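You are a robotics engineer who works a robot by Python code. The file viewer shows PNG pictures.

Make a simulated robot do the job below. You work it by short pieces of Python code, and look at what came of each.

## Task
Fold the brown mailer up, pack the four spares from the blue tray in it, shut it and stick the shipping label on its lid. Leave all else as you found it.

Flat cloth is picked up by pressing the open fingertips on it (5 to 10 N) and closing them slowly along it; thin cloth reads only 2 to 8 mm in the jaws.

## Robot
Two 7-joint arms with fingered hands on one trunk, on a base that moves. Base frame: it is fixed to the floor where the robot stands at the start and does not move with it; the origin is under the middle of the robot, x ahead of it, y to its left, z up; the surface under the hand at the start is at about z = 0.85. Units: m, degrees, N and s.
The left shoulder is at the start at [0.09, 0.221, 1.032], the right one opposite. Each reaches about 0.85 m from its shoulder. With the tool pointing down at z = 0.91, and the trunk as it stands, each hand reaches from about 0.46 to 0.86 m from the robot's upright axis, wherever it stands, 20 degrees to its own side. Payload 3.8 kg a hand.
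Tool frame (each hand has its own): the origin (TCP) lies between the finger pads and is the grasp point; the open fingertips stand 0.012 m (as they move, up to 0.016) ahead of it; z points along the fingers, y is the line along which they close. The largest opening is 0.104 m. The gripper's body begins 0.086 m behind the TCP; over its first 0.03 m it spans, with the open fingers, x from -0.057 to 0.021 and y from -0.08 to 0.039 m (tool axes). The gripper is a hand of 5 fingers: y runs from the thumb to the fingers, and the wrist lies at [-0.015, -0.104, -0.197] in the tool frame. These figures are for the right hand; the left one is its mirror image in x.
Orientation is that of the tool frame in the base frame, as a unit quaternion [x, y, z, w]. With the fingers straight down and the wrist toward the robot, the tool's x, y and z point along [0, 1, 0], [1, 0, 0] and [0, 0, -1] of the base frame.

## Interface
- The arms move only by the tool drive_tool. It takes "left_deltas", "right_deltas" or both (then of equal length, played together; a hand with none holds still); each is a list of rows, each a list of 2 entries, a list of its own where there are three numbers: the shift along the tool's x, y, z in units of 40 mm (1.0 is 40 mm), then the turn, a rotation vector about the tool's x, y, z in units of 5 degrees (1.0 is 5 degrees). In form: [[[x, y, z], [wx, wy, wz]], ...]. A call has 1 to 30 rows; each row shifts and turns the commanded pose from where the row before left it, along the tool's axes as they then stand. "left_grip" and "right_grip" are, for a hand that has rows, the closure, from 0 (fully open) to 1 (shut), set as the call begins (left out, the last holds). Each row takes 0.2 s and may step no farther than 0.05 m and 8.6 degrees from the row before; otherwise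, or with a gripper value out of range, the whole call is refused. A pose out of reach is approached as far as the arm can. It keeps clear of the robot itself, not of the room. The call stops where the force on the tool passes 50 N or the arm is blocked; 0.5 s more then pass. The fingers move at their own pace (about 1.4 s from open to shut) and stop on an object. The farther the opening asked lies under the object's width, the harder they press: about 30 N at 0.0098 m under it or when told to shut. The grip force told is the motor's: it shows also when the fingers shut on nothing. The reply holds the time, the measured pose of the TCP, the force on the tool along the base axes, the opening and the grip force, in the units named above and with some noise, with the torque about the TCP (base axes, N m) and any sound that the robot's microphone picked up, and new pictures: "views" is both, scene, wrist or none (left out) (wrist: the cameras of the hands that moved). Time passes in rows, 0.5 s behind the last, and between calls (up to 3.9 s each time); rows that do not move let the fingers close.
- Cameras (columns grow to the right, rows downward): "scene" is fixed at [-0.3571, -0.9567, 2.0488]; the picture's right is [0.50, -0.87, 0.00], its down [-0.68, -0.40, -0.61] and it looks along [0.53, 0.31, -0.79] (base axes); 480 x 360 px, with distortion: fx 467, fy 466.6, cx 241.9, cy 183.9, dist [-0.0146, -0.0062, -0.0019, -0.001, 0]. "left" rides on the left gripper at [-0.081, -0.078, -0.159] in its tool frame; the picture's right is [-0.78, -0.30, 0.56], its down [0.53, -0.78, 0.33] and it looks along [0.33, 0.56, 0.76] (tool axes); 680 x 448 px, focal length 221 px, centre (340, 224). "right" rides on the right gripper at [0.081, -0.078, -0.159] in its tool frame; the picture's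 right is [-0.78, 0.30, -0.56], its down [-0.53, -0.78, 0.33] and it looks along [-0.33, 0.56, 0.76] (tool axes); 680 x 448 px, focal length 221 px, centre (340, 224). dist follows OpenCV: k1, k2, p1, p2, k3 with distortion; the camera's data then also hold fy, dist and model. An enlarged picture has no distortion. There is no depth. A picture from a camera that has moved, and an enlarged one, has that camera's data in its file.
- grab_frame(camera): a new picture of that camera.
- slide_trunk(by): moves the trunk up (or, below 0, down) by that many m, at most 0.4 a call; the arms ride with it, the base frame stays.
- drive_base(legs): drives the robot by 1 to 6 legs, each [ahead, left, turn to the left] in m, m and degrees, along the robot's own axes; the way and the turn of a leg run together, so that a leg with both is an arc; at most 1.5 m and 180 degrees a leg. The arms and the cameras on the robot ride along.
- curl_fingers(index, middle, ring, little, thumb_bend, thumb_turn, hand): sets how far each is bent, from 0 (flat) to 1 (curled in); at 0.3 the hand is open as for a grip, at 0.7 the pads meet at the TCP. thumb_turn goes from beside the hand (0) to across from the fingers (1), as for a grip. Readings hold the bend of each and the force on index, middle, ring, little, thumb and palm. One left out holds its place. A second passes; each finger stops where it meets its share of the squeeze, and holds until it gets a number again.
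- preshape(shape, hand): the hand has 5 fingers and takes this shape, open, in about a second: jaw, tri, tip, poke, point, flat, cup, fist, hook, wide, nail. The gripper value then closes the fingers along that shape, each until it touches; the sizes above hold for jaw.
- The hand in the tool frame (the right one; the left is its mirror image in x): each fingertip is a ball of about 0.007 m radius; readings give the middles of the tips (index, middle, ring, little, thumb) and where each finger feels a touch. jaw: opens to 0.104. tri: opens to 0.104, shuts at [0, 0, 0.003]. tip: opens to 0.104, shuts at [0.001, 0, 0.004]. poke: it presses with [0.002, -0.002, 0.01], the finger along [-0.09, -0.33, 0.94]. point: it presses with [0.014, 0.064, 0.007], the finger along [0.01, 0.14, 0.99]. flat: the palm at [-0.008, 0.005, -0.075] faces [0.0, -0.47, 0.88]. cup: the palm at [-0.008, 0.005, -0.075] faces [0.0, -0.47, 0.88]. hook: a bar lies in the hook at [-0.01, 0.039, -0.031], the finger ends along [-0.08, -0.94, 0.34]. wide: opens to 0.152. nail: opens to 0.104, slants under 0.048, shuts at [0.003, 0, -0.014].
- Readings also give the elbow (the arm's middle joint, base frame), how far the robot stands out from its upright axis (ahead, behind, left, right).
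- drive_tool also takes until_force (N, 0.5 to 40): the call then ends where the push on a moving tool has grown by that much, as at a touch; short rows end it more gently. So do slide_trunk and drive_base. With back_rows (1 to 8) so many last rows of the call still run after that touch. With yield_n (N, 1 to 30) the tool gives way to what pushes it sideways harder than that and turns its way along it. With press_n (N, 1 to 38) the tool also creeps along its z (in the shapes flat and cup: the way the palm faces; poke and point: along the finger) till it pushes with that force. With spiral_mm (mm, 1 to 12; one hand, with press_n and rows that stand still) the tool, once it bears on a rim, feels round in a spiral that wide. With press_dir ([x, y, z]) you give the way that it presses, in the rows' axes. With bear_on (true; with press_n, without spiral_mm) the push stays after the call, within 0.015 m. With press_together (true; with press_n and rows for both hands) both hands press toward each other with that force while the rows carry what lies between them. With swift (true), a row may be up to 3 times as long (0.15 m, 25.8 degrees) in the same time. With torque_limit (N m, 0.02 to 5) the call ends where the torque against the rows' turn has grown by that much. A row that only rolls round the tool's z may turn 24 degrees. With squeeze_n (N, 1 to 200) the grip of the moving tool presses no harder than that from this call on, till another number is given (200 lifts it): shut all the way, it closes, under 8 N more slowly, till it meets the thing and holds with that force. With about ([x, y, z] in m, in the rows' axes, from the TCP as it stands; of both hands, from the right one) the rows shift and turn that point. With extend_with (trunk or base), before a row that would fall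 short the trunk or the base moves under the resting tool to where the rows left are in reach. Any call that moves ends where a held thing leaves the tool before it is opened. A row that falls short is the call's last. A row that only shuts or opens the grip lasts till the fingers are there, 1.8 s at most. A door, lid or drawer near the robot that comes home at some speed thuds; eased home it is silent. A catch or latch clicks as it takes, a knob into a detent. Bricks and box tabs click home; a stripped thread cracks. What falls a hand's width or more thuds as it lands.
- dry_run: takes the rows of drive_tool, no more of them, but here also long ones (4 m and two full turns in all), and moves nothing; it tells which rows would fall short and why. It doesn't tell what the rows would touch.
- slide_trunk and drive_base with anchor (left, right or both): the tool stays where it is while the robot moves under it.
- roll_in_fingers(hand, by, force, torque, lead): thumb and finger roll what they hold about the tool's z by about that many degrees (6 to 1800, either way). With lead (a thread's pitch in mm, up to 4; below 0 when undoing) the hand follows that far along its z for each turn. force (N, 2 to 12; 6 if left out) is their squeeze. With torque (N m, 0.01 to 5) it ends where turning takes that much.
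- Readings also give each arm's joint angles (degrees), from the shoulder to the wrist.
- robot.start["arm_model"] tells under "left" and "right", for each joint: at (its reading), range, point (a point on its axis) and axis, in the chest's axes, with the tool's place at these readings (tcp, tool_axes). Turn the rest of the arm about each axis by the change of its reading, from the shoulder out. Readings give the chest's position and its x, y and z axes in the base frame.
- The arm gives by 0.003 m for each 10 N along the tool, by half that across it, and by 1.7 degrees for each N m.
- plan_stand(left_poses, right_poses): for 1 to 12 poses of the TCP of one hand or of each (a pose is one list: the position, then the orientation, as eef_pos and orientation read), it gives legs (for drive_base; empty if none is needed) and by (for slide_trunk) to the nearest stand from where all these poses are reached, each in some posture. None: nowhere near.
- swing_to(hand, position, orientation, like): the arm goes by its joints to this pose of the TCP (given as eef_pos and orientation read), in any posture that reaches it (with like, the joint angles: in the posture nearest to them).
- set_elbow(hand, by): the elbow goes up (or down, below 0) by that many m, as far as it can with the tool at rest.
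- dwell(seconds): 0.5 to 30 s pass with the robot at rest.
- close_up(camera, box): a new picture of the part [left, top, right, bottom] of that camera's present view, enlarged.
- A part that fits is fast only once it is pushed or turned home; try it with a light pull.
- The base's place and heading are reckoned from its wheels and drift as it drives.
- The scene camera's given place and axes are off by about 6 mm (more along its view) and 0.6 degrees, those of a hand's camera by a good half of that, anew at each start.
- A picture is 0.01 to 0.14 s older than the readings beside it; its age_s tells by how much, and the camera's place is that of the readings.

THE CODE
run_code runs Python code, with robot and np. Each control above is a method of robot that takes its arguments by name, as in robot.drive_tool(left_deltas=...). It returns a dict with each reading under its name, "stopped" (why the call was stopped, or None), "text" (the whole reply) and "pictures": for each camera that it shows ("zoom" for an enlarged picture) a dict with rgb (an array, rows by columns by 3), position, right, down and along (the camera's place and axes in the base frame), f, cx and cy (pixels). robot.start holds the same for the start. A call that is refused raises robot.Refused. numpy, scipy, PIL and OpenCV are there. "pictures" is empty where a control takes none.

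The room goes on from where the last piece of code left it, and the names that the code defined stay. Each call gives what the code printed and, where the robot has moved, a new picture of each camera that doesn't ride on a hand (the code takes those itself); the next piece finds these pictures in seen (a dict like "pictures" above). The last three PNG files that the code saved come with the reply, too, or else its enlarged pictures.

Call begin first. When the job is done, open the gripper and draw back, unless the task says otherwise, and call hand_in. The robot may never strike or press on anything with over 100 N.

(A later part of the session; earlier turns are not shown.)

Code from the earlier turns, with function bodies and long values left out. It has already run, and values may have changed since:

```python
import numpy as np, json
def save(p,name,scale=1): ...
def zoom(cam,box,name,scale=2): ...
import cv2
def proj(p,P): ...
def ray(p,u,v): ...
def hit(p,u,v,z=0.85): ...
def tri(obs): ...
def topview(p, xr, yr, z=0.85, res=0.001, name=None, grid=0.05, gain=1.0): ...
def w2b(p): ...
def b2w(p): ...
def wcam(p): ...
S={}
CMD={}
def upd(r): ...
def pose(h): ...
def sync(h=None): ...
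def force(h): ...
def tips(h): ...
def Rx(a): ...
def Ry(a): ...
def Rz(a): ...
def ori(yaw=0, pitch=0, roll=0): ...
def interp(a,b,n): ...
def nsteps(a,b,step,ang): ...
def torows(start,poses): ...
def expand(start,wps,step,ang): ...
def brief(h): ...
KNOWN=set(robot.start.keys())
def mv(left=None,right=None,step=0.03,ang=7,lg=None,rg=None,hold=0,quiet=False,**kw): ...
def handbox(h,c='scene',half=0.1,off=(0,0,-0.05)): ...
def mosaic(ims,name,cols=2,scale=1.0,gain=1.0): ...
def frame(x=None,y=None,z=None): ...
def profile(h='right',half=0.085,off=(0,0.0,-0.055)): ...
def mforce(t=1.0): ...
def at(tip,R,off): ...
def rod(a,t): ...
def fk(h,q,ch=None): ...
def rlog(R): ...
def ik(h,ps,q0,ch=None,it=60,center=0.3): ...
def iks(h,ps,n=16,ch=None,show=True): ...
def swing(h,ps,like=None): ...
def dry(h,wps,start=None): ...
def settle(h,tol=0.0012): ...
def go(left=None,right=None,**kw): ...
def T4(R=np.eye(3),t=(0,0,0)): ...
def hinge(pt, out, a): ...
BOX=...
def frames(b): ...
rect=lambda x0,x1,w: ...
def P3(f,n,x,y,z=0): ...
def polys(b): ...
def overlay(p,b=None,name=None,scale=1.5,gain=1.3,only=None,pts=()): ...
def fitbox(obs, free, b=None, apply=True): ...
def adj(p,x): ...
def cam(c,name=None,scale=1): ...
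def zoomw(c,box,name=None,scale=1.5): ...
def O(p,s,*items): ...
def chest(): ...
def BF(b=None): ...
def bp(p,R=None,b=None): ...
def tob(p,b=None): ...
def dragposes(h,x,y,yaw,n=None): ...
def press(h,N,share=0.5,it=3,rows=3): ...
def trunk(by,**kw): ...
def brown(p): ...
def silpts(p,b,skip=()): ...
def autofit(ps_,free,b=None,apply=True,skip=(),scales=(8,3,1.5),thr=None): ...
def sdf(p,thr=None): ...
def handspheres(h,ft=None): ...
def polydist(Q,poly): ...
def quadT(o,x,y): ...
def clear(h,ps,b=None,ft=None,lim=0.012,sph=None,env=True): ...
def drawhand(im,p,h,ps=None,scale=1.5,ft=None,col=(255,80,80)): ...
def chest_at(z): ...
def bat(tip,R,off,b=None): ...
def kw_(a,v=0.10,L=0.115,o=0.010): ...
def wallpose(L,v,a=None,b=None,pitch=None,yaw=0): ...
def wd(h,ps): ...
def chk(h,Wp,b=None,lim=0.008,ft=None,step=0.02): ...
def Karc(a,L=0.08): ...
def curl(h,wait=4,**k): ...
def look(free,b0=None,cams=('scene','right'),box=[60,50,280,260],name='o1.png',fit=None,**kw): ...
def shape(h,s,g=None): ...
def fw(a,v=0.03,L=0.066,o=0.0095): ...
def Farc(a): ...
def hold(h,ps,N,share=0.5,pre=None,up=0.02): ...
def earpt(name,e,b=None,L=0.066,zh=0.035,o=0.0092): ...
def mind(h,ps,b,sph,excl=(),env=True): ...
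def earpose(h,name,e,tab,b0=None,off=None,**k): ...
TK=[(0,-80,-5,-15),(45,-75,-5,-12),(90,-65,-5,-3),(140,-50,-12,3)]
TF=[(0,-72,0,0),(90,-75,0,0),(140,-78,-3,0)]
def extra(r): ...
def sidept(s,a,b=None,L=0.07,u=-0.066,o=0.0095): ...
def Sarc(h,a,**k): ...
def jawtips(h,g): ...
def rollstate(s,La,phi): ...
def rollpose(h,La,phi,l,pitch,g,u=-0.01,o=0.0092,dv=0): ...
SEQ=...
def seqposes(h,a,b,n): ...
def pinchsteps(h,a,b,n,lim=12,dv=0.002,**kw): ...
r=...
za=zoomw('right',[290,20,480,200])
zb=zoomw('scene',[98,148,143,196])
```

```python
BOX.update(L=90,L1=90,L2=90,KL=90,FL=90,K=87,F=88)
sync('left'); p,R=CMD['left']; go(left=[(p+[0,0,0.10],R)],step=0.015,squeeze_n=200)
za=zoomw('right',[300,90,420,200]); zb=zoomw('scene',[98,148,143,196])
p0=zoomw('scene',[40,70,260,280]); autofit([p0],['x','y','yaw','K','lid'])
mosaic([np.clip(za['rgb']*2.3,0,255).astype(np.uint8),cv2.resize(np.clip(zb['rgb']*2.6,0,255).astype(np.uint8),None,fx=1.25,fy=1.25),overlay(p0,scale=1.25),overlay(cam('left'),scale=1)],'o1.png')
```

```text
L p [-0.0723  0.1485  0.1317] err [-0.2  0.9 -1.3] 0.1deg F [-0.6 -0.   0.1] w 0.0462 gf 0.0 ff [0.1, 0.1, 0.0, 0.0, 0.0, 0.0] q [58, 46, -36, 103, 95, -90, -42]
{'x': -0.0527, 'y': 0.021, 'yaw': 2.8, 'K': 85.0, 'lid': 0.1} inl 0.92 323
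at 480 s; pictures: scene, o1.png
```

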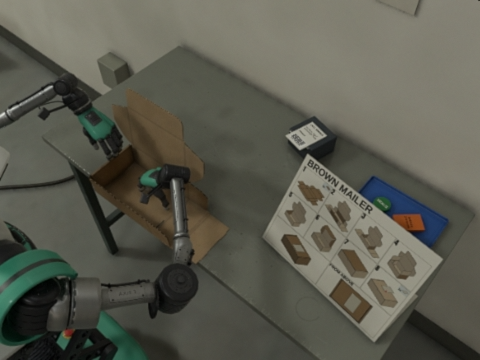

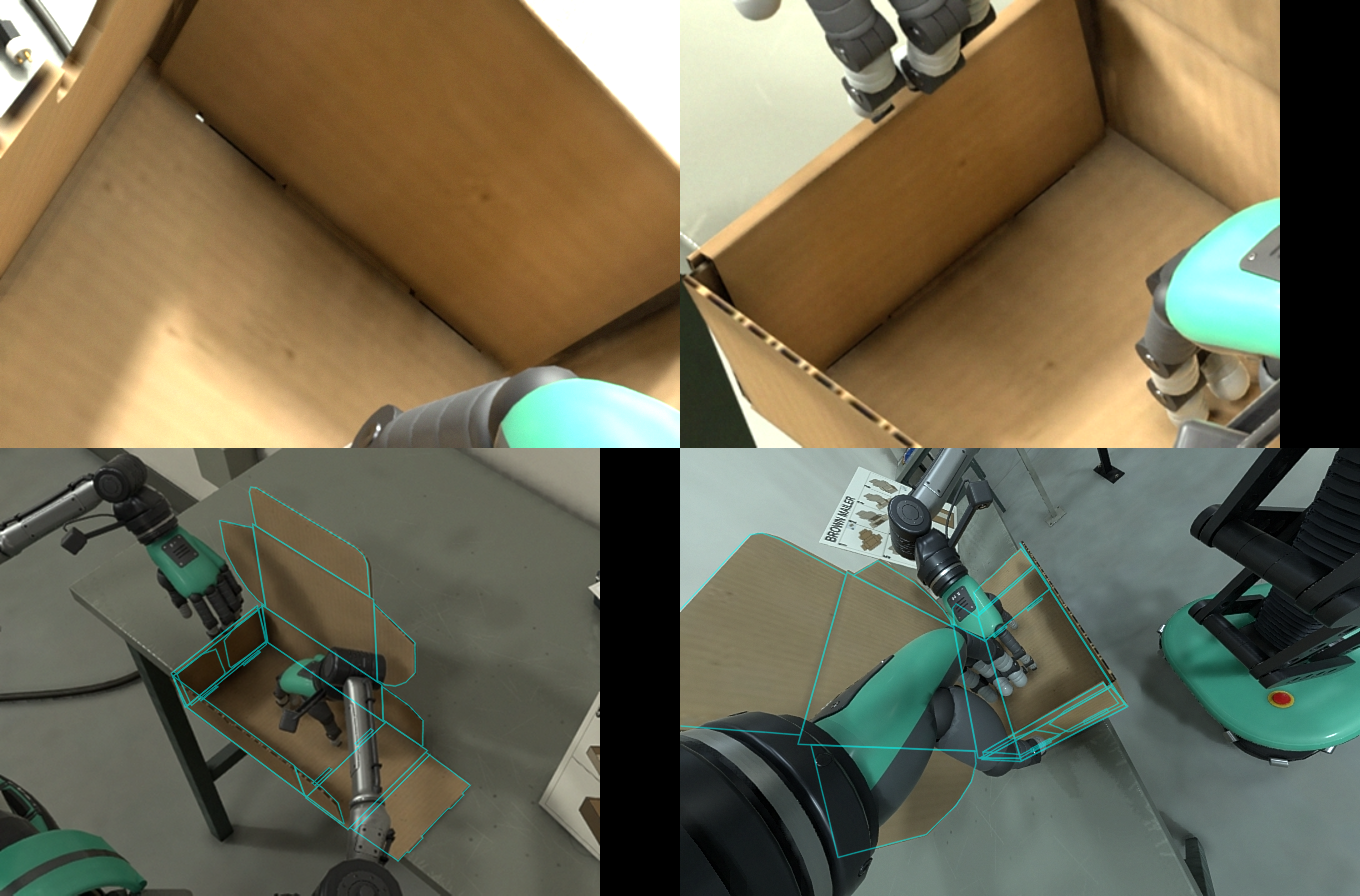

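```python
sync(); p,R=CMD['right']
Wr=[(p+[0,0,0.11],R),bp([-0.03,-0.25,0.16],ori(70,0))]
chk('right',Wr); go(right=Wr,step=0.025)
G=bp([-0.005,0.124,0.05],ori(-90,0))
mv(left=[G],step=0.015,until_force=5); mv(left=[G],lg=1,squeeze_n=15,hold=3)
c_=bp([0,0.124,0]); ny=-2.5; nc=c_-Rz(ny)@[0,0.124,0]; print(nc)
mv(left=dragposes('left',nc[0],nc[1],ny,n=6)); mv(left=[CMD['left']],lg=0.55,squeeze_n=200,hold=2,quiet=True)
p,R=CMD['left']; go(left=[(p+[0,0,0.075],R)],step=0.015)
shape('right','point'); curl('right',index=0.1)
P_=look(['x','y','yaw','K'],dict(x=nc[0],y=nc[1],yaw=ny),cams=('scene','left'),box=[40,70,260,280],fit=[0])
```

```text
right wrist dist 0.424..0.483
right 5 every row is in reach
STOPPED stopped in row 3 (right hand): the held thing left the tool; the commanded pose is now the measured one
R p [-0.041  -0.0224  0.0286] err [0. 0. 0.] 0.0deg F [ 0.  -0.2 -0.5] w 0.0830 gf 0.0 ff [0.1, 0.1, 0.1, 0.0, 0.0, 0.0] q [70, 34, -67, 89, 93, -68, -44]
L p [-0.0633  0.1439  0.0498] err [ 0.4 -0.7 -0.2] 0.3deg F [ 0.9 -0.  -0.4] w 0.0462 gf 0.0 ff [0.1, 0.0, 0.0, 0.0, 0.0, 0.1] q [51, 46, -39, 100, 89, -82, -49]
L p [-0.0633  0.1441  0.0497] err [ 0.5 -0.5 -0.3] 0.4deg F [0.7 0.3 0.5] w 0.0035 gf 15.0 ff [8.6, 3.3, 0.8, 1.0, 13.5, 0.0] q [51, 46, -39, 100, 89, -83, -49]
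[-0.0642  0.021   0.    ]
L p [-0.0649  0.145   0.0518] err [-1.1 -0.1  1.8] 0.3deg F [-0.1 -0.7 -0.1] w 0.0021 gf 15.4 ff [10.9, 2.9, 0.1, 0.0, 14.1, 0.0] q [52, 44, -40, 98, 91, -85, -54]
L p [-0.0639  0.1457  0.1251] err [-0.1  0.6  0.1] 0.3deg F [0.1 1.  0.2] w 0.0465 gf 0.1 ff [0.0, 0.1, 0.1, 0.1, 0.0, 0.1] q [59, 44, -37, 99, 95, -92, -48]
right point [[0.0138, 0.0617, -0.0001], [-0.0084, -0.0074, -0.0573], [-0.0241, -0.0096, -0.0623], [-0.0368, -0.0102, -0.0676], [0.0179, 0.0305, -0.0273]]
right [0.1, 1.0, 1.0, 1.0, 0.99, 0.87] [[0.0087, 0.0849, -0.0125], [-0.0084, -0.0074, -0.0573], [-0.0241, -0.0096, -0.0623], [-0.0368, -0.0102, -0.0676], [0.0179, 0.0305, -0.0273]]
{'x': -0.0562, 'y': 0.023, 'yaw': 2.0, 'K': 84.8} inl 0.85 324
at 500 s; pictures: scene, o1.png
```

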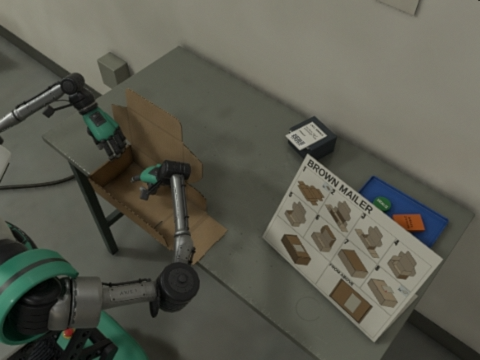

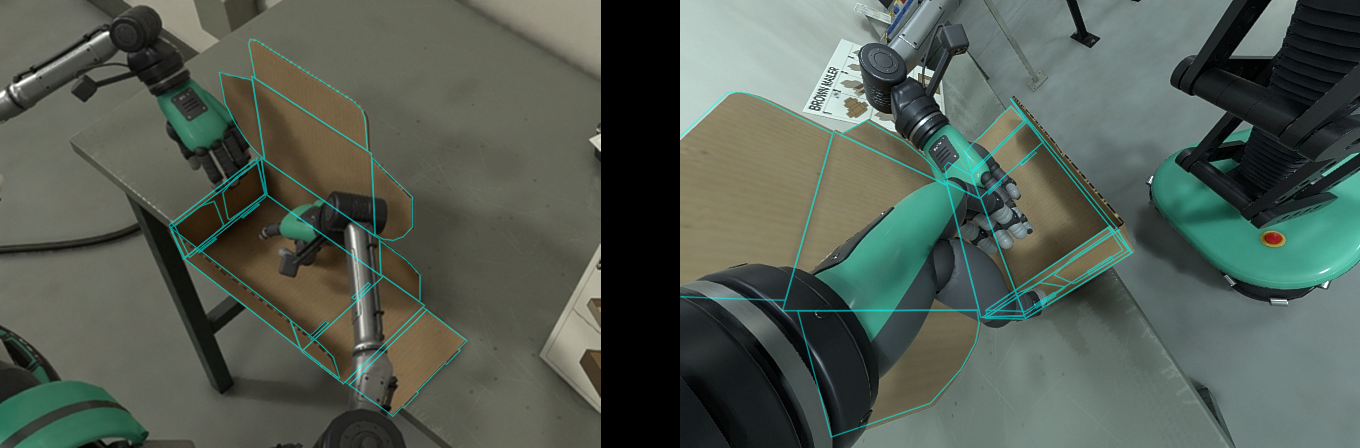

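```python
class Halt(Exception): pass
def go(left=None,right=None,**kw):
    q=kw.pop('quiet',False); r=mv(left,right,quiet=True,**kw)
    if r['stopped'] and 'held thing left' in r['stopped'] and kw.pop('retry',True) and not HOLDING: r=mv(left,right,quiet=True,**kw)
    if r['stopped']: raise Halt(r['stopped'])
    for h,w in (('left',left),('right',right)):
        if w is not None:
            settle(h)
            if not q: brief(h)
    return r
HOLDING=False
sync(); p,R=CMD['right']
Wr=[(p+[0,0,0.10],R),bp([-0.04,-0.25,0.15],ori(70,0))]
chk('right',Wr); go(right=Wr,step=0.025)
G=bp([-0.005,0.124,0.05],ori(-90,0))
mv(left=[G],step=0.015,until_force=5); mv(left=[G],lg=1,squeeze_n=25,hold=3)
c_=bp([0,0.124,0]); ny=-8; nc=c_-Rz(ny)@[0,0.124,0]+[-0.005,0,0]; print(nc)
mv(left=dragposes('left',nc[0],nc[1],ny,n=8)); mv(left=[CMD['left']],lg=0.55,squeeze_n=200,hold=2,quiet=True)
p,R=CMD['left']; go(left=[(p+[0,0,0.075],R)],step=0.015)
P_=look(['x','y','yaw','K'],dict(x=nc[0]+0.006,y=nc[1],yaw=-3),cams=('scene','left'),box=[40,70,260,280],fit=[0])
```

```text
right wrist dist 0.402..0.479
right 5 every row is in reach
R p [-0.0888 -0.2272  0.1504] err [-1.3  1.   0.4] 0.2deg F [ 0.3 -1.  -0.5] w 0.0420 gf 0.0 ff [0.0, 0.1, 0.0, 0.1, 0.1, 0.1] q [70, 72, -52, 111, 108, -74, -37]
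L p [-0.0642  0.1466  0.0519] err [ 1.2 -0.1  1.9] 0.4deg F [ 0.  -0.1 -0.9] w 0.0465 gf 0.1 ff [0.0, 0.0, 0.0, 0.1, 0.0, 0.0] q [50, 45, -38, 100, 89, -84, -50]
L p [-0.0643  0.1466  0.052 ] err [ 1.1 -0.2  2. ] 0.4deg F [0.2 0.  0. ] w 0.0038 gf 24.9 ff [12.3, 6.5, 1.8, 0.5, 21.3, 0.1] q [50, 45, -38, 100, 89, -84, -50]
[-0.0827  0.0241  0.    ]
L p [-0.07    0.1468  0.0532] err [ 0.5 -0.8  3.2] 0.3deg F [-0.  -0.9  0.4] w 0.0039 gf 25.0 ff [16.2, 5.2, 0.4, 0.0, 22.0, 0.0] q [53, 44, -41, 97, 93, -88, -58]
L p [-0.0694  0.1484  0.1245] err [ 1.1  0.8 -0.5] 0.2deg F [-0.4  0.2  0.3] w 0.0466 gf 0.1 ff [0.0, 0.0, 0.0, 0.0, 0.1, 0.1] q [60, 43, -38, 98, 97, -95, -53]
{'x': -0.0567, 'y': 0.0232, 'yaw': 4.5, 'K': 84.8} inl 0.78 312
at 516 s; pictures: scene, o1.png
```

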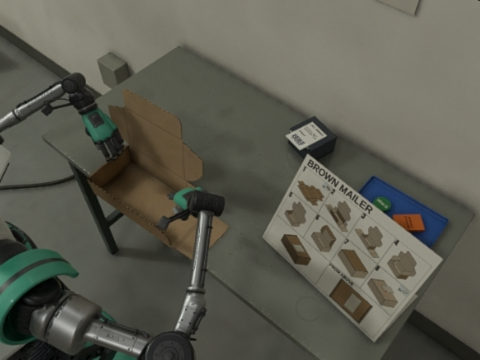

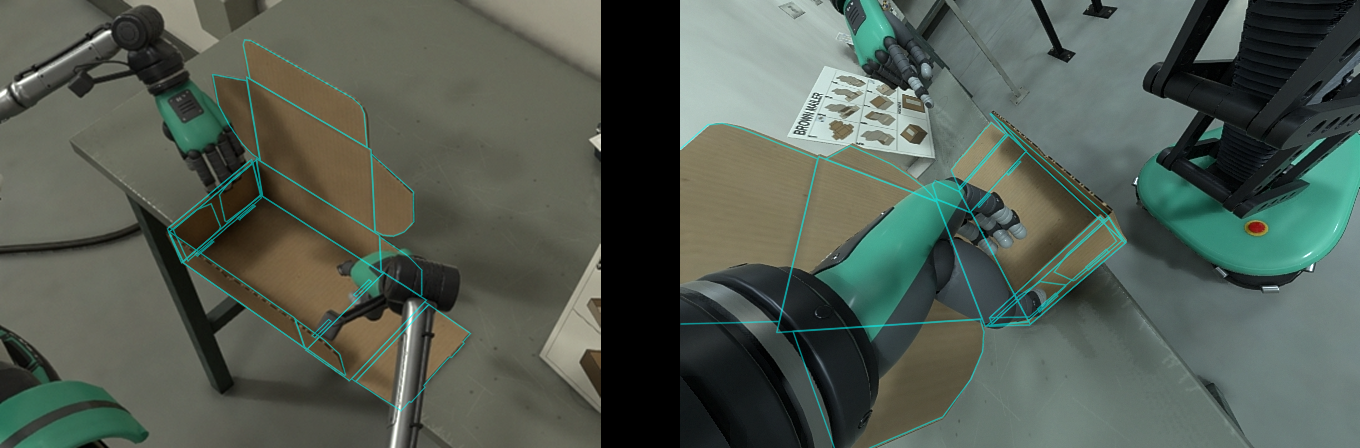

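```python
RP=np.array(S['right_fingertips'][0]); Rn=ori(88,-5)
Wr=[bat([-0.05,-0.10,0.12],Rn,RP),bat([-0.05,-0.10,0.025],Rn,RP),bat([-0.072,-0.10,0.025],Rn,RP)]
if chk('right',Wr):
    go(right=Wr,step=0.02)
    mv(right=[bat([-0.091,-0.10,0.025],Rn,RP)],step=0.004,until_force=3)
    go(right=[bat([-0.06,-0.10,0.025],Rn,RP),bat([-0.06,-0.10,0.11],Rn,RP),bat([-0.03,-0.22,0.13],ori(80,-5),RP)],step=0.02)
P_=look(['x','y','yaw','K'],dict(x=-0.067,yaw=1),cams=('scene','left'),box=[40,70,260,280],fit=[0])
```

```text
right wrist dist 0.406..0.432
   9 / 11 FR:thumbTip 3
   10 / 11 FR:thumbTip -8(index0 -1), F:index0 -0
right 5 every row is in reach
R p [-0.1071 -0.1665  0.0219] err [0.9 0.9 2. ] 0.6deg F [-0.5  0.1  0.2] w 0.0420 gf 0.1 ff [0.0, 0.0, 0.0, 0.1, 0.0, 0.1] q [62, 60, -62, 108, 98, -72, -52]
R p [-0.1259 -0.1686  0.0219] err [1.1 0.3 2. ] 0.6deg F [ 1.   0.3 -1. ] w 0.0420 gf 0.2 ff [0.0, 0.0, 0.0, 0.1, 0.2, 0.0] q [61, 63, -61, 113, 98, -71, -50]
R p [-0.0698 -0.2849  0.1289] err [-1.1 -0.3  4. ] 0.1deg F [ 0.8 -0.8  0.2] w 0.0420 gf 0.1 ff [0.1, 0.1, 0.1, 0.1, 0.0, 0.1] q [71, 68, -54, 98, 109, -85, -57]
{'x': -0.0677, 'y': 0.0217, 'yaw': 0.1, 'K': 84.6} inl 0.82 326
at 524 s; pictures: scene, o1.png
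```

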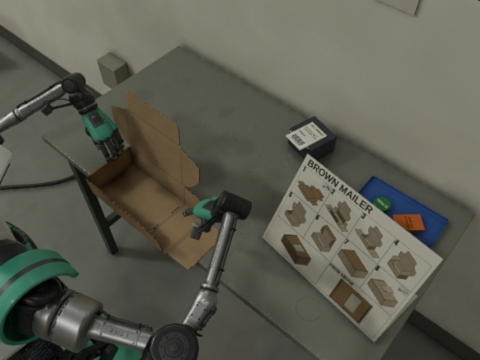

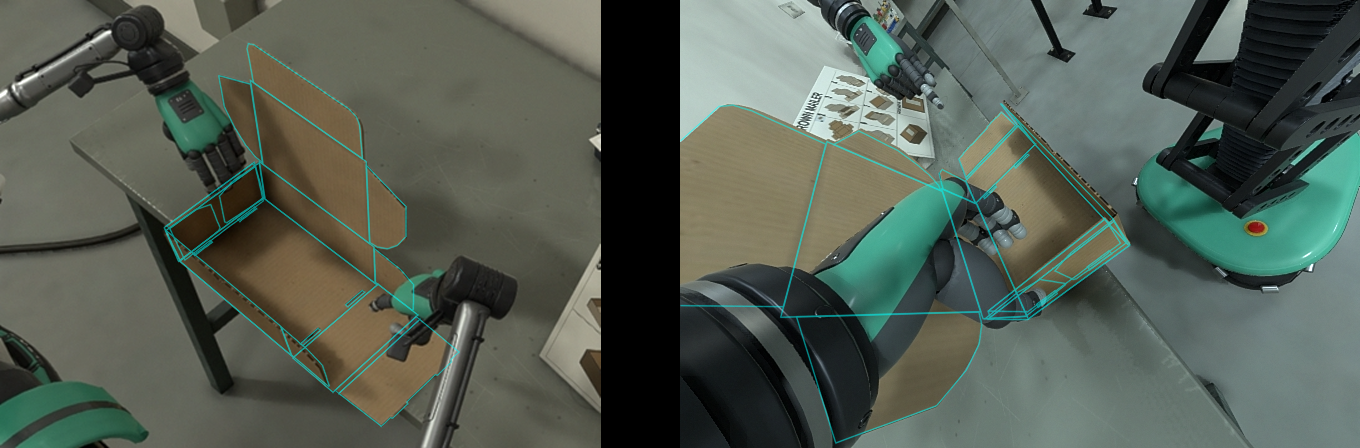

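```python
def chk(h,Wp,b=None,lim=0.008,ft=None,step=0.02,allow=-0.001):
    sph=handspheres(h,ft); E=expand(CMD[h],Wp,step,8); d=[wd(h,w) for w in E]; print(h,'wrist dist %.3f..%.3f'%(min(d),max(d))); worst=1
    for i,w in enumerate(E):
        s=clear(h,w,b,lim=lim,sph=sph)
        if s: print('  ',i,'/',len(E),s); worst=min(worst,mind(h,w,b or BOX,sph)[0])
    return dry(h,Wp) and worst>allow
autofit([P_[1]],['F'],b=dict(BOX,F=85))
Hl=bp([0.015,0.04,0.0145],ori(-88,1.0))
mv(left=[CMD['left']],lg=0.2,hold=1,quiet=True)
pre=[(Hl[0]+[0,0,0.11],Hl[1])]
assert chk('left',pre+[(Hl[0]+[0,0,0.01],Hl[1])])
hold('left',Hl,15,pre=pre)
K0=earpose('right','KR',-10,TK,zh=0.03)[0]; Kout=(K0[0]+Rz(BOX['yaw'])@[0,-0.045,0],K0[1])
Wr=[(Kout[0]+[-0.03,0.0,0.1],Kout[1]),Kout,K0]
ok=chk('right',Wr); dry('right',Wr+[earpose('right','KR',e,TK,zh=0.03)[0] for e in range(0,141,20)])
for w in (Kout,K0): print(clear('right',w,lim=0.06,sph=handspheres('right')))
```

```text
{'F': 86.0} inl 0.14 261
left wrist dist 0.448..0.459
left 4 every row is in reach
L p [-0.0532  0.0606  0.0144] err [0. 0. 0.] 0.0deg F [-0.5  1.4 16.1] w 0.0846 gf 3.6 ff [0.6, 6.1, 0.1, 0.0, 8.6, 0.0] q [53, 35, -47, 96, 81, -77, -45]
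right wrist dist 0.484..0.603
right 5 every row is in reach
right 13 every row is in reach
cardF:wrist 10(palm 21), table:indexTip 22(thumb2 41), KR:indexTip 28, R2:indexTip 29(thumb2 40), R1:indexTip 32, R:indexTip 33
KR:indexTip 12(thumbTip 28), cardF:wrist 18(flange 44), table:indexTip 22(thumb2 41), R:indexTip 26(thumbTip 48), R1:indexTip 35(thumbTip 46), R2:thumb2 39(indexTip 39), dR:index1 56, K:indexTip 58
at 532 s; pictures: scene
```

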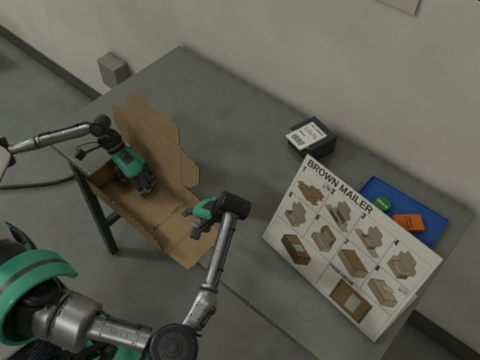

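```python
TKR=[(0,-62,-15,-12),(45,-62,-10,-10),(90,-60,-7,-3),(140,-50,-12,3)]
K0=earpose('right','KR',-12,TKR,zh=0.035)[0]; Kout=(K0[0]+Rz(BOX['yaw'])@[0,-0.03,0],K0[1])
sph=handspheres('right')
for w in (Kout,K0): print(clear('right',w,lim=0.05,sph=sph))
for e in (0,30,60,90,135):
    ps_,c=earpose('right','KR',e,TKR,zh=0.035); print(e,clear('right',ps_,c,lim=0.035,sph=sph))
Wr=[(Kout[0]+[-0.02,0.0,0.1],Kout[1]),Kout,K0]
ok=chk('right',Wr); dry('right',Wr+[earpose('right','KR',e,TKR,zh=0.035)[0] for e in range(0,141,20)])
```

```text
KR:indexTip 18(thumbTip 46), table:indexTip 27, R:indexTip 32, R1:indexTip 34, R2:indexTip 34
KR:index1 11(thumbTip 17), table:indexTip 27, R:indexTip 32, dR:palm 39(index0 40), R1:indexTip 40, R2:indexTip 44
0 KR:index1 -3(thumbTip 26), R:indexTip 27, table:indexTip 28, R1:indexTip 33
30 KR:indexTip 0(thumbTip 30), R:indexTip 28, table:indexTip 31
60 KR:indexTip 0, R:indexTip 31, table:indexTip 34
90 KR:indexTip 0, R:indexTip 32, base:indexTip 32
135 KR:indexTip 0, base:indexTip 31, table:indexTip 34
right wrist dist 0.471..0.541
right 5 every row is in reach
right 13 every row is in reach
at 532 s; pictures: scene
```

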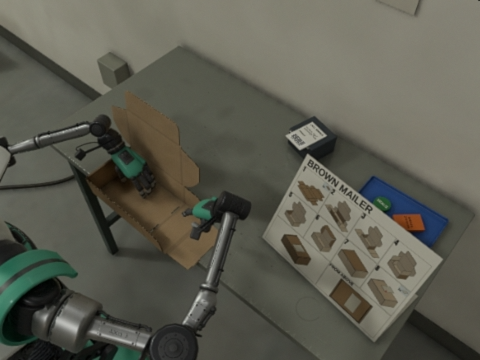

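```python
assert ok
go(right=Wr[:2],step=0.025); go(right=Wr[2:],step=0.01)
def foldear(h,name,tab,emax,zh):
    for e0,e1 in ((-10,30),(30,90),(90,emax)):
        r=mv(**{h:[earpose(h,name,e,tab,zh=zh)[0] for e in np.linspace(e0,e1,int((e1-e0)/5)+1)[1:]]},step=0.008,ang=3,quiet=True); F=mforce(0.5); print(e1,F,S[h+'_finger forces'])
        if r['stopped'] or np.linalg.norm(F[h])>5: raise Halt('force')
    mv(**{h:[earpose(h,name,e,tab,zh=zh)[0] for e in np.arange(125,64,-10)]},step=0.008,ang=3,quiet=True)
foldear('right','KR',TKR,136,0.035)
BOX['KR']=94
F0=earpose('right','FR',-12,TF,zh=0.03)[0]; p,R=CMD['right']
Wr=[(p+[0,-0.01,0.085],R),(F0[0]+[-0.005,0,0.085],F0[1]),F0]
assert chk('right',Wr) and dry('right',Wr+[earpose('right','FR',e,TF,zh=0.03)[0] for e in range(0,141,20)])
go(right=Wr,step=0.02)
foldear('right','FR',TF,135,0.03); BOX['FR']=93
P_=look(None,cams=('scene','right'),box=[110,150,220,260])
```

```text
R p [ 0.0047 -0.272   0.0429] err [-1.7  0.6  0.3] 0.4deg F [ 0.7 -0.2 -0.2] w 0.0420 gf 0.1 ff [0.0, 0.0, 0.1, 0.0, 0.1, 0.0] q [74, 49, -62, 72, 95, -84, -38]
R p [ 0.0067 -0.245   0.0419] err [ 0.4 -2.4 -0.7] 0.4deg F [0.6 0.6 0. ] w 0.0420 gf 0.1 ff [0.1, 0.0, 0.1, 0.0, 0.1, 0.0] q [74, 46, -62, 73, 94, -84, -35]
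30 {'left': array([ 0.39,  0.14, 15.06]), 'right': array([ 1.  , -0.94, -0.09])} [0.7, 0.1, 0.1, 0.0, 0.0, 0.0]
90 {'left': array([-0.19,  0.36, 14.63]), 'right': array([ 0.37, -0.64, -0.17])} [0.7, 0.0, 0.0, 0.0, 0.1, 0.0]
136 {'left': array([ 0.67,  0.11, 14.12]), 'right': array([-0.96, -0.89, -0.04])} [1.0, 0.0, 0.1, 0.1, 0.0, 0.0]
right wrist dist 0.306..0.428
right 6 every row is in reach
right 14 every row is in reach
R p [-0.1911 -0.2482  0.0171] err [ 0.4 -0.5  0.2] 0.2deg F [ 0.5 -0.6 -0.8] w 0.0406 gf 0.1 ff [0.0, 0.1, 0.0, 0.0, 0.1, 0.0] q [51, 94, -62, 128, 110, -46, -51]
30 {'left': array([ 0.43,  0.41, 14.11]), 'right': array([-0.85,  0.15, -0.11])} [0.9, 0.1, 0.0, 0.0, 0.0, 0.1]
90 {'left': array([-0.04,  0.99, 14.93]), 'right': array([-0.6 , -0.42, -0.39])} [0.6, 0.0, 0.1, 0.0, 0.0, 0.1]
135 {'left': array([-0.57,  0.62, 14.75]), 'right': array([ 0.66, -0.67,  0.16])} [0.9, 0.0, 0.0, 0.0, 0.0, 0.0]
at 566 s; pictures: scene, o1.png
```

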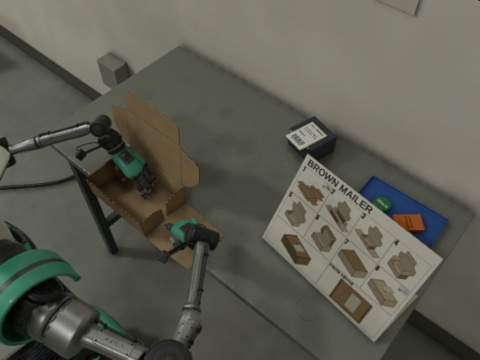

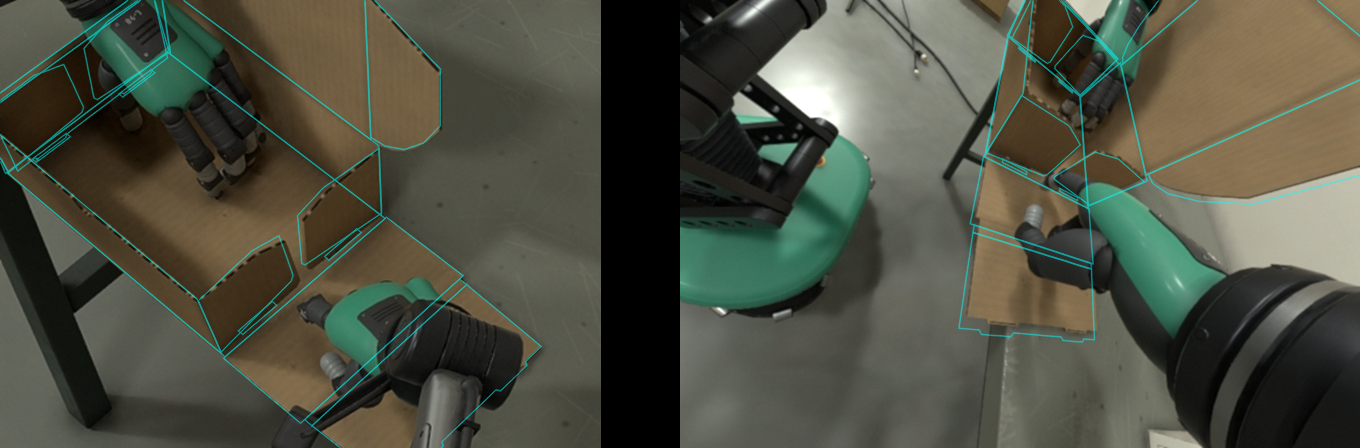

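```python
BOX.update(KR=91,FR=90.5)
sync('right'); p,R=CMD['right']
S0=Sarc('right',0,u=-0.11,o=0.019); S1=Sarc('right',0,o=0.019)
Wr=[(p+[0,-0.02,0.03],R),bat([-0.10,-0.21,0.06],ori(50,30),RP),Sarc('right',0,u=-0.11,o=-0.03),S0,S1]
assert chk('right',Wr) and dry('right',Wr+[Sarc('right',a) for a in range(0,91,15)])
mv(left=[CMD['left']],hold=3,press_n=22,bear_on=True,quiet=True)
go(right=Wr[:4],step=0.02); r=mv(right=Wr[4:],step=0.008,until_force=4); assert not r['stopped']
for a0,a1 in ((-5,25),(25,55),(55,80),(80,90)):
    mv(right=[Sarc('right',a) for a in np.arange(a0+5,a1+1,5)],step=0.008,ang=3,quiet=True); F=mforce(); print(a1,F,S['right_finger forces'],S['left_finger forces'])
    if np.linalg.norm(F['right'])>5: break
P_=look(['x','y','yaw','K'],dict(R=88,R1=3),cams=('scene','left'),box=[40,70,260,280],fit=[0])
```

```text
right wrist dist 0.312..0.432
   17 / 19 R:index2 8
   18 / 19 R:index2 5, R1:index2 5, R2:index1 8
right 9 every row is in reach
right 16 every row is in reach
R p [-0.201  -0.2019 -0.0954] err [-0.1 -0.6  0.1] 0.2deg F [-0.4  0.3  0.3] w 0.0405 gf 0.0 ff [0.0, 0.0, 0.0, 0.0, 0.1, 0.0] q [-35, 6, 14, 107, 132, -52, -124]
R p [-0.1561 -0.202  -0.0961] err [ 0.9 -0.8 -0.6] 0.2deg F [ 0.7  0.5 -0.1] w 0.0405 gf 0.1 ff [0.0, 0.0, 0.0, 0.0, 0.1, 0.0] q [-27, 9, 12, 103, 131, -48, -122]
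25 {'left': array([-0.32, -0.24, 21.69]), 'right': array([-0.23,  0.06, -1.76])} [1.8, 0.0, 0.0, 0.0, 0.0, 0.0] [3.5, 6.3, 0.0, 0.0, 12.0, 0.0]
55 {'left': array([-0.38, -0.24, 21.86]), 'right': array([-0.14, -0.88, -1.8 ])} [1.6, 0.0, 0.0, 0.1, 0.1, 0.0] [3.6, 6.3, 0.0, 0.1, 11.8, 0.0]
80 {'left': array([-0.32, -0.19, 21.78]), 'right': array([ 0.26, -1.41, -0.72])} [1.5, 0.0, 0.1, 0.0, 0.0, 0.0] [3.6, 6.3, 0.0, 0.0, 11.7, 0.0]
90 {'left': array([-0.75, -0.42, 21.61]), 'right': array([ 0.27, -1.13, -0.31])} [1.2, 0.0, 0.1, 0.0, 0.0, 0.0] [3.6, 6.3, 0.0, 0.1, 11.7, 0.0]
{'x': -0.0674, 'y': 0.0211, 'yaw': 0.3, 'K': 84.6} inl 0.87 300
at 584 s; pictures: scene, o1.png
```

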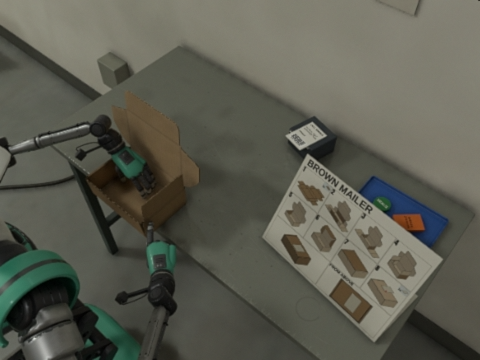

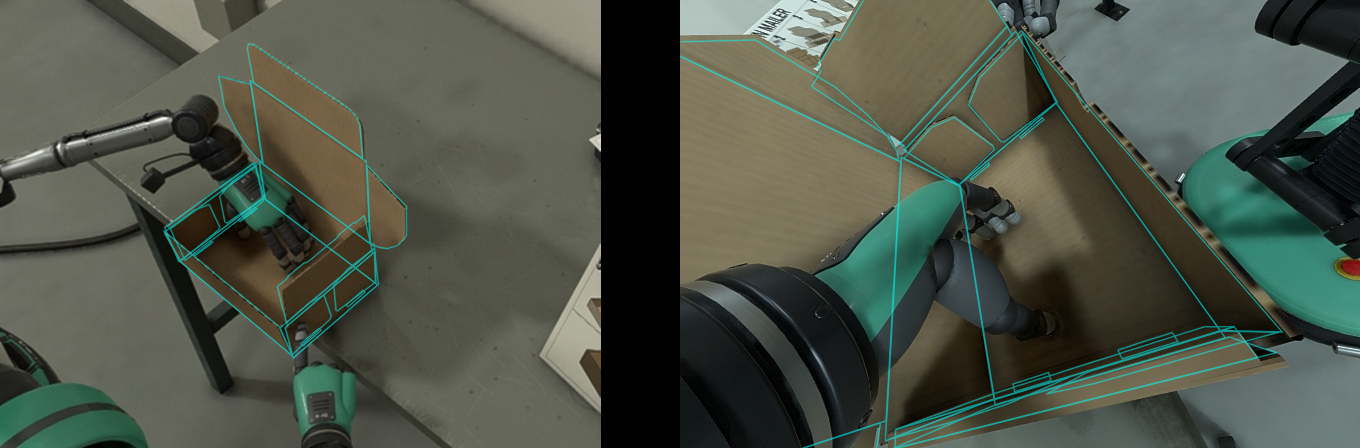

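```python
mv(right=[Sarc('right',a) for a in range(80,34,-10)]+[Sarc('right',35,u=-0.115)],step=0.012,quiet=True)
BOX.update(R=58,R1=0)
Wr=[bp([-0.11,-0.33,0.10],ori(60,28))]
assert chk('right',Wr); go(right=Wr)
shape('right','jaw',0.0)
A0=rollpose('right',*SEQ[0])[0]; Wr=[(A0[0]+[-0.02,-0.03,0.01],A0[1]),A0]
for sq in SEQ[::2]:
    ps_,c,ft=rollpose('right',*sq); print(sq,clear('right',ps_,c,ft=ft,lim=0.008),'|',mind('left',pose('left'),dict(c),handspheres('left'),excl=('indexTip','middleTip','thumbTip','ringTip','index2','middle2','thumb2','ring2'))[0])
assert chk('right',Wr,lim=0.006) and dry('right',Wr+[rollpose('right',*s)[0] for s in SEQ[1:]])
go(right=Wr,step=0.02)
for i in range(6):
    r=mv(right=seqposes('right',SEQ[i],SEQ[i+1],6),step=0.01,ang=3,quiet=True,until_force=10); print(SEQ[i+1],mforce(0.5),S['right_finger forces'])
    if r['stopped']: break
P_=look(None,dict(R=90,R1=54,R2=36),cams=('scene','left'),box=[100,140,220,250])
```

```text
right wrist dist 0.326..0.358
right 3 every row is in reach
R p [-0.1735 -0.308   0.1011] err [2.4 1.4 1.1] 0.1deg F [0.1 0.8 0.3] w 0.0406 gf 0.0 ff [0.1, 0.0, 0.0, 0.0, 0.1, 0.0] q [-44, 59, 49, 121, 128, -60, -69]
right jaw [[0.0068, 0.0591, 0.0034], [-0.0116, 0.0595, 0.0039], [-0.0274, 0.0585, -0.0005], [-0.0425, 0.0571, -0.0186], [-0.001, -0.0606, 0.0007]]
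(45, 0, 0.06, 30, 0) R2:middle2 -9(ring2 -8) | 0.016908763366453666
(75, 0, 0.064, 22, 0) R2:middle2 -3(ring2 -0) | 0.016908763366453666
(90, 30, 0.065, 20, 0) R2:indexTip 0(middleTip 0) | 0.016908763366453666
(90, 90, 0.055, 20, 0) R2:indexTip 0(middleTip 0) | 0.016908763366453666
(90, 105, 0.055, 18, 0.4) R2:middleTip 0(indexTip 0), R:thumbTip 3, FR:thumbTip 7 | 0.015138004133445881
(90, 135, 0.055, 10, 0.52) R2:indexTip 0(middleTip 0), R:thumbTip 2, FR:thumbTip 7 | 0.016908763366453666
(90, 165, 0.055, 2, 0.76) R2:indexTip 0(middleTip 0), R:thumbTip 0, FR:thumbTip 5 | 0.016908763366453666
right wrist dist 0.388..0.507
right 4 every row is in reach
right 17 every row is in reach
R p [-0.0755 -0.2726  0.0734] err [ 0.7 -0.8 -1.3] 0.2deg F [ 0.7  0.2 -0.4] w 0.0955 gf 0.1 ff [0.0, 0.1, 0.1, 0.1, 0.0, 0.1] q [32, 52, -13, 82, 121, -92, -80]
(60, 0, 0.062, 25, 0) {'left': array([-0.56,  0.36, 21.51]), 'right': array([-0.11, -0.49, -0.46])} [0.0, 0.4, 0.0, 0.0, 0.0, 0.0]
(75, 0, 0.064, 22, 0) {'left': array([-1.  , -0.13, 21.65]), 'right': array([-0.25, -0.03, -0.06])} [0.0, 0.3, 0.0, 0.0, 0.0, 0.0]
(90, 0, 0.065, 20, 0) {'left': array([-0.16, -0.05, 21.2 ]), 'right': array([ 0.05, -0.66,  0.14])} [0.1, 0.6, 0.0, 0.1, 0.0, 0.0]
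(90, 30, 0.065, 20, 0) {'left': array([-1.18,  0.42, 21.6 ]), 'right': array([ 0.32, -1.22,  0.51])} [0.0, 1.7, 0.0, 0.1, 0.0, 0.0]
(90, 60, 0.06, 20, 0) {'left': array([-0.54, -0.18, 21.42]), 'right': array([-0.09, -0.37,  1.83])} [0.0, 1.9, 0.0, 0.1, 0.0, 0.0]
(90, 90, 0.055, 20, 0) {'left': array([-0.22, -0.36, 21.76]), 'right': array([0.21, 0.94, 1.9 ])} [0.1, 1.7, 0.1, 0.0, 0.0, 0.0]
at 617 s; pictures: scene, o1.png
```

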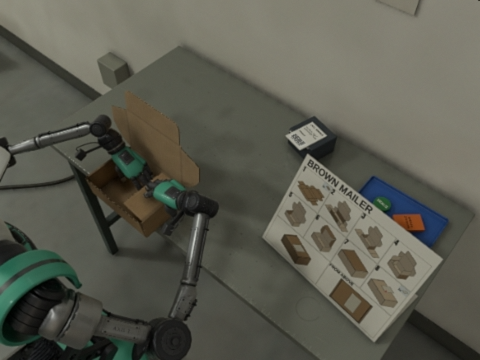

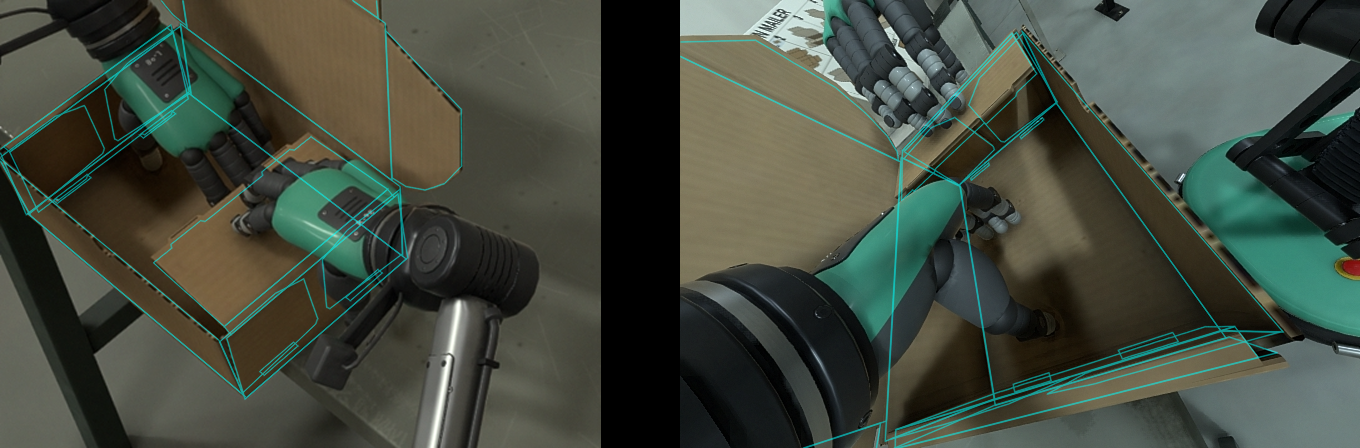

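```python
ok=True
for i,n in ((6,4),(7,2),(8,2),(9,2),(10,3),(11,3),(12,4)):
    ok=pinchsteps('right',SEQ[i],SEQ[i+1],n,dv=0.001 if i<10 else 0.002,**({'squeeze_n':30} if i>=11 else {}))
    if not ok: break
if ok:
    r=mv(right=[CMD['right']],rg=1,squeeze_n=30,hold=5)
    for g in (0.88,0.8,0.7,0.55):
        r=mv(right=[CMD['right']],rg=g,hold=2,quiet=True); print(g,np.round(force('right'),1),S['right_finger forces'],S['right_grip_width'])
P_=look(None,dict(R=90,R1=90,R2=90,KR=90,FR=90),cams=('scene','left'),box=[100,140,220,250])
```

```text
phi 90 [0.4 1.3 1.6] [1.0, 0.7, 0.0, 0.0, 0.1, 0.0] 0.0981 [[-0.066, 0.097], [-0.161, 0.061]]
  phi 90 [ 0.3 -0.1  1.4] [0.0, 1.3, 0.0, 0.1, 0.0, 0.0] 0.0826 [[-0.068, 0.096], [-0.163, 0.064]]
  phi 90 [-0.4 -0.2  2.1] [0.0, 1.2, 0.0, 0.0, 0.0, 0.1] 0.0723 [[-0.066, 0.097], [-0.149, 0.068]]
  phi 90 [0.1 0.2 1.5] [0.3, 1.1, 0.1, 0.1, 0.0, 0.0] 0.0628 [[-0.068, 0.098], [-0.141, 0.072]]
  phi 98 [0.2 0.2 1.4] [0.0, 1.7, 0.0, 0.0, 0.0, 0.1] 0.0628 [[-0.067, 0.089], [-0.141, 0.065]]
  phi 105 [0.3 0.3 1.8] [0.1, 1.5, 0.1, 0.2, 0.0, 0.0] 0.0622 [[-0.067, 0.082], [-0.141, 0.058]]
  phi 112 [ 0.4 -0.7  1.4] [0.2, 1.2, 0.0, 0.1, 0.0, 0.1] 0.0599 [[-0.067, 0.076], [-0.139, 0.055]]
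  phi 120 [0.3 0.8 2.1] [0.8, 1.4, 0.1, 0.0, 0.1, 0.0] 0.0582 [[-0.068, 0.067], [-0.14, 0.048]]
  phi 128 [-0.7  0.6  3.2] [1.5, 1.2, 0.0, 0.0, 0.0, 0.0] 0.0541 [[-0.071, 0.06], [-0.138, 0.044]]
  phi 135 [0.7 1.2 3.4] [1.9, 0.7, 0.1, 0.1, 0.0, 0.0] 0.0489 [[-0.076, 0.054], [-0.137, 0.043]]
  phi 140 [-0.5  1.3  2.1] [1.5, 0.6, 0.1, 0.0, 0.1, 0.0] 0.0464 [[-0.079, 0.046], [-0.138, 0.04]]
  phi 145 [-0.5  1.9  1.6] [1.7, 0.8, 0.0, 0.0, 0.0, 0.0] 0.0414 [[-0.082, 0.044], [-0.136, 0.039]]
  phi 150 [ 0.1 -1.2  1.8] [2.4, 0.3, 0.1, 0.0, 2.8, 0.0] 0.0361 [[-0.086, 0.04], [-0.13, 0.037]]
  phi 155 [-0.2  1.7  1.6] [1.3, 0.5, 0.0, 0.0, 0.0, 0.0] 0.0325 [[-0.091, 0.036], [-0.135, 0.036]]
  phi 160 [-1.3  1.6  1.5] [4.9, 1.2, 1.6, 0.1, 4.8, 0.1] 0.0286 [[-0.093, 0.034], [-0.131, 0.035]]
  phi 165 [-0.2  7.5  5. ] [3.4, 3.5, 1.1, 0.1, 0.0, 0.0] 0.0242 [[-0.093, 0.034], [-0.136, 0.034]]
  phi 169 [-1.1  6.1  5.6] [7.9, 4.8, 1.8, 0.3, 6.8, 0.1] 0.0233 [[-0.095, 0.035], [-0.131, 0.036]]
  phi 172 [-2.   9.   7.2] [11.2, 7.6, 2.8, 0.9, 11.5, 0.0] 0.0235 [[-0.096, 0.035], [-0.13, 0.035]]
  phi 176 [-0.4 11.8  9.4] [16.3, 9.5, 3.9, 1.9, 18.5, 0.0] 0.0224 [[-0.096, 0.032], [-0.13, 0.032]]
halt [np.float64(90.0), np.float64(176.25), np.float64(0.055), np.float64(0.5), np.float64(0.8575)]
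at 634 s; pictures: scene, o1.png
```

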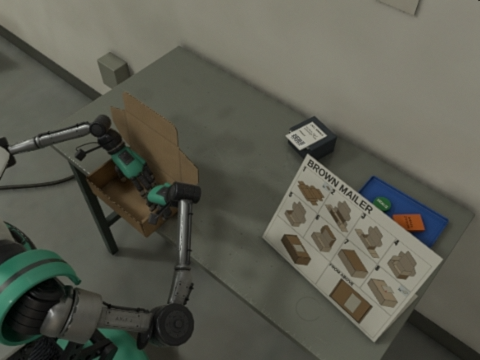

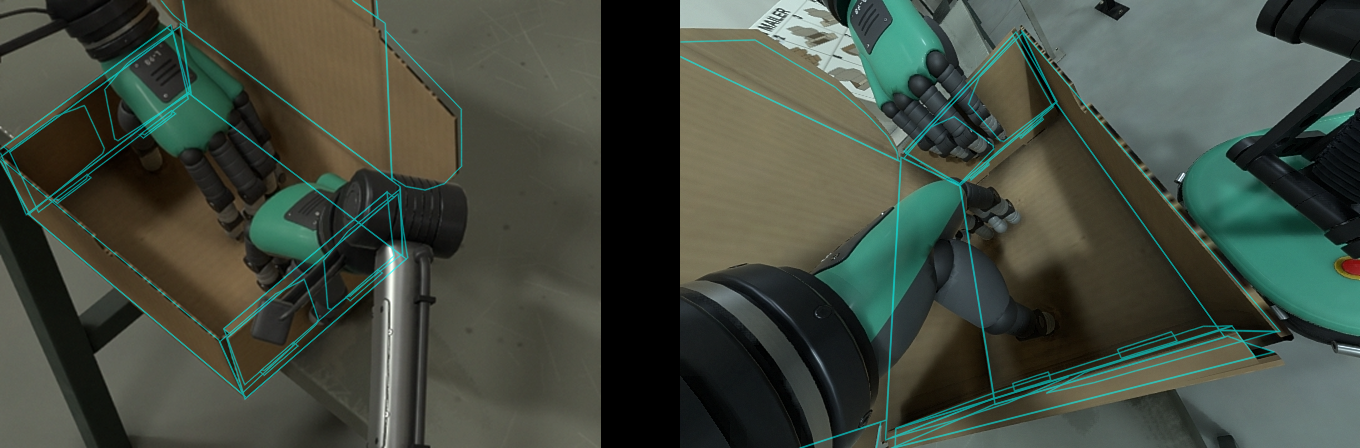

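```python
za=zoomw('left',[230,15,420,185]); pr_=cam('right'); zb=zoomw('scene',[130,200,170,245])
c=dict(BOX,R=90,R1=90,R2=78)
uv=proj(pr_,bp([-0.08,-0.12,0.05]))[0]; print(uv); zc=zoomw('right',[uv[0]-130,uv[1]-100,uv[0]+130,uv[1]+100])
mosaic([np.clip(za['rgb']*1.6,0,255).astype(np.uint8),cv2.resize(np.clip(zb['rgb']*2.2,0,255).astype(np.uint8),None,fx=1.25,fy=1.25),overlay(pr_,c,scale=1,only=('R','R1','R2','F','base')),np.clip(zc['rgb']*1.8,0,255).astype(np.uint8)],'o1.png')
print(np.round(tob(tips('right')),4),S['right_touch'] if 'right_touch' in S else None)
```

```text
[271.6023 215.3714]
[[-0.0168 -0.0976  0.0321]
 [ 0.0007 -0.0956  0.0317]
 [ 0.0166 -0.0964  0.0358]
 [ 0.0322 -0.1011  0.0479]
 [-0.0101 -0.1299  0.0323]] [[0.0072, 0.0181, 0.0052], [-0.0109, 0.0168, 0.0051], [-0.0277, 0.0166, 0.0012], [-0.043, 0.0122, -0.0108], [-0.0003, -0.0069, 0.0023]]
at 634 s; pictures: o1.png
```

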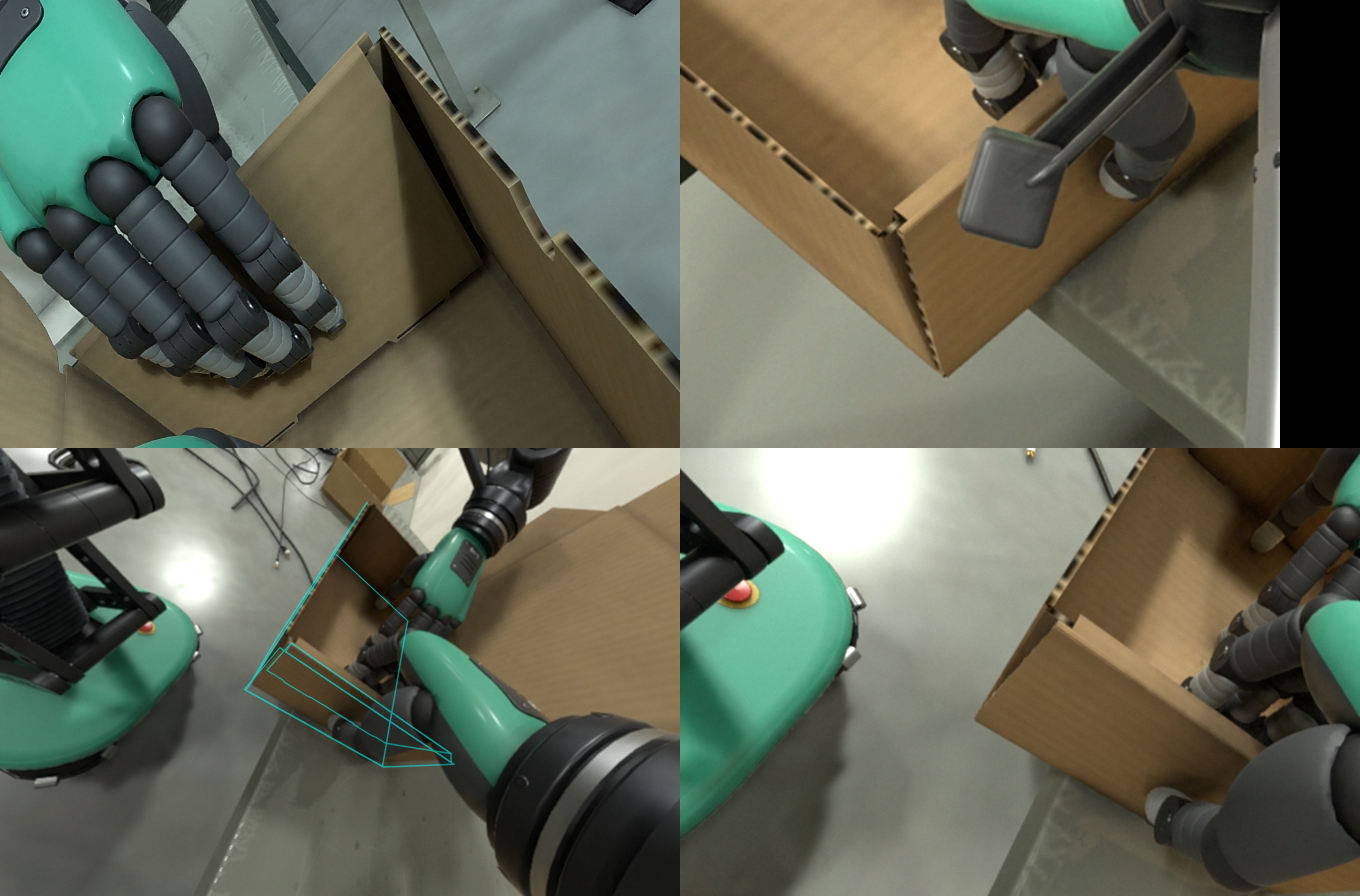

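```python
def st(h='right'): print('  ',np.round(force(h),1),S[h+'_finger forces'],S[h+'_grip_width'],np.round(tob(tips(h))[[1,4],1:],4).tolist())
mv(right=[CMD['right']],rg=0.72,hold=2,quiet=True); st()
Rr_=Rz(BOX['yaw'])@ori(90,0)
mv(right=[(bp([-0.01,-0.116,0.026]),Rr_)],step=0.003,hold=2,quiet=True); st()
for g,v,z in ((0.78,-0.117,0.027),(0.82,-0.119,0.029),(0.86,-0.121,0.031),(0.9,-0.123,0.033)):
    mv(right=[(bp([-0.01,v,z]),Rr_)],rg=g,squeeze_n=30,step=0.003,hold=2,quiet=True); st()
    if np.linalg.norm(force('right'))>14: break
```

```text
[0.3 0.5 0.2] [0.5, 0.2, 0.0, 0.1, 0.1, 0.0] 0.0291 [[-0.0954, 0.0319], [-0.1387, 0.031]]
   [-0.6  3.1  3.3] [2.2, 1.6, 0.0, 0.0, 0.1, 0.0] 0.0283 [[-0.0928, 0.0233], [-0.1366, 0.0236]]
   [1.  3.6 2. ] [5.0, 3.4, 1.4, 0.0, 5.7, 0.0] 0.0242 [[-0.0948, 0.0229], [-0.1291, 0.0253]]
   [ 0.9  6.  -1.2] [7.1, 4.3, 1.9, 0.3, 8.4, 0.1] 0.0216 [[-0.0983, 0.0233], [-0.1298, 0.0249]]
   [ 0.6  4.1 -4.2] [6.0, 3.3, 1.6, 0.5, 8.2, 0.0] 0.0171 [[-0.1032, 0.0242], [-0.1296, 0.0259]]
   [-0.7  5.2 -6.8] [5.4, 3.2, 1.3, 0.6, 6.1, 0.1] 0.0113 [[-0.108, 0.0248], [-0.1296, 0.027]]
at 642 s; pictures: scene
```

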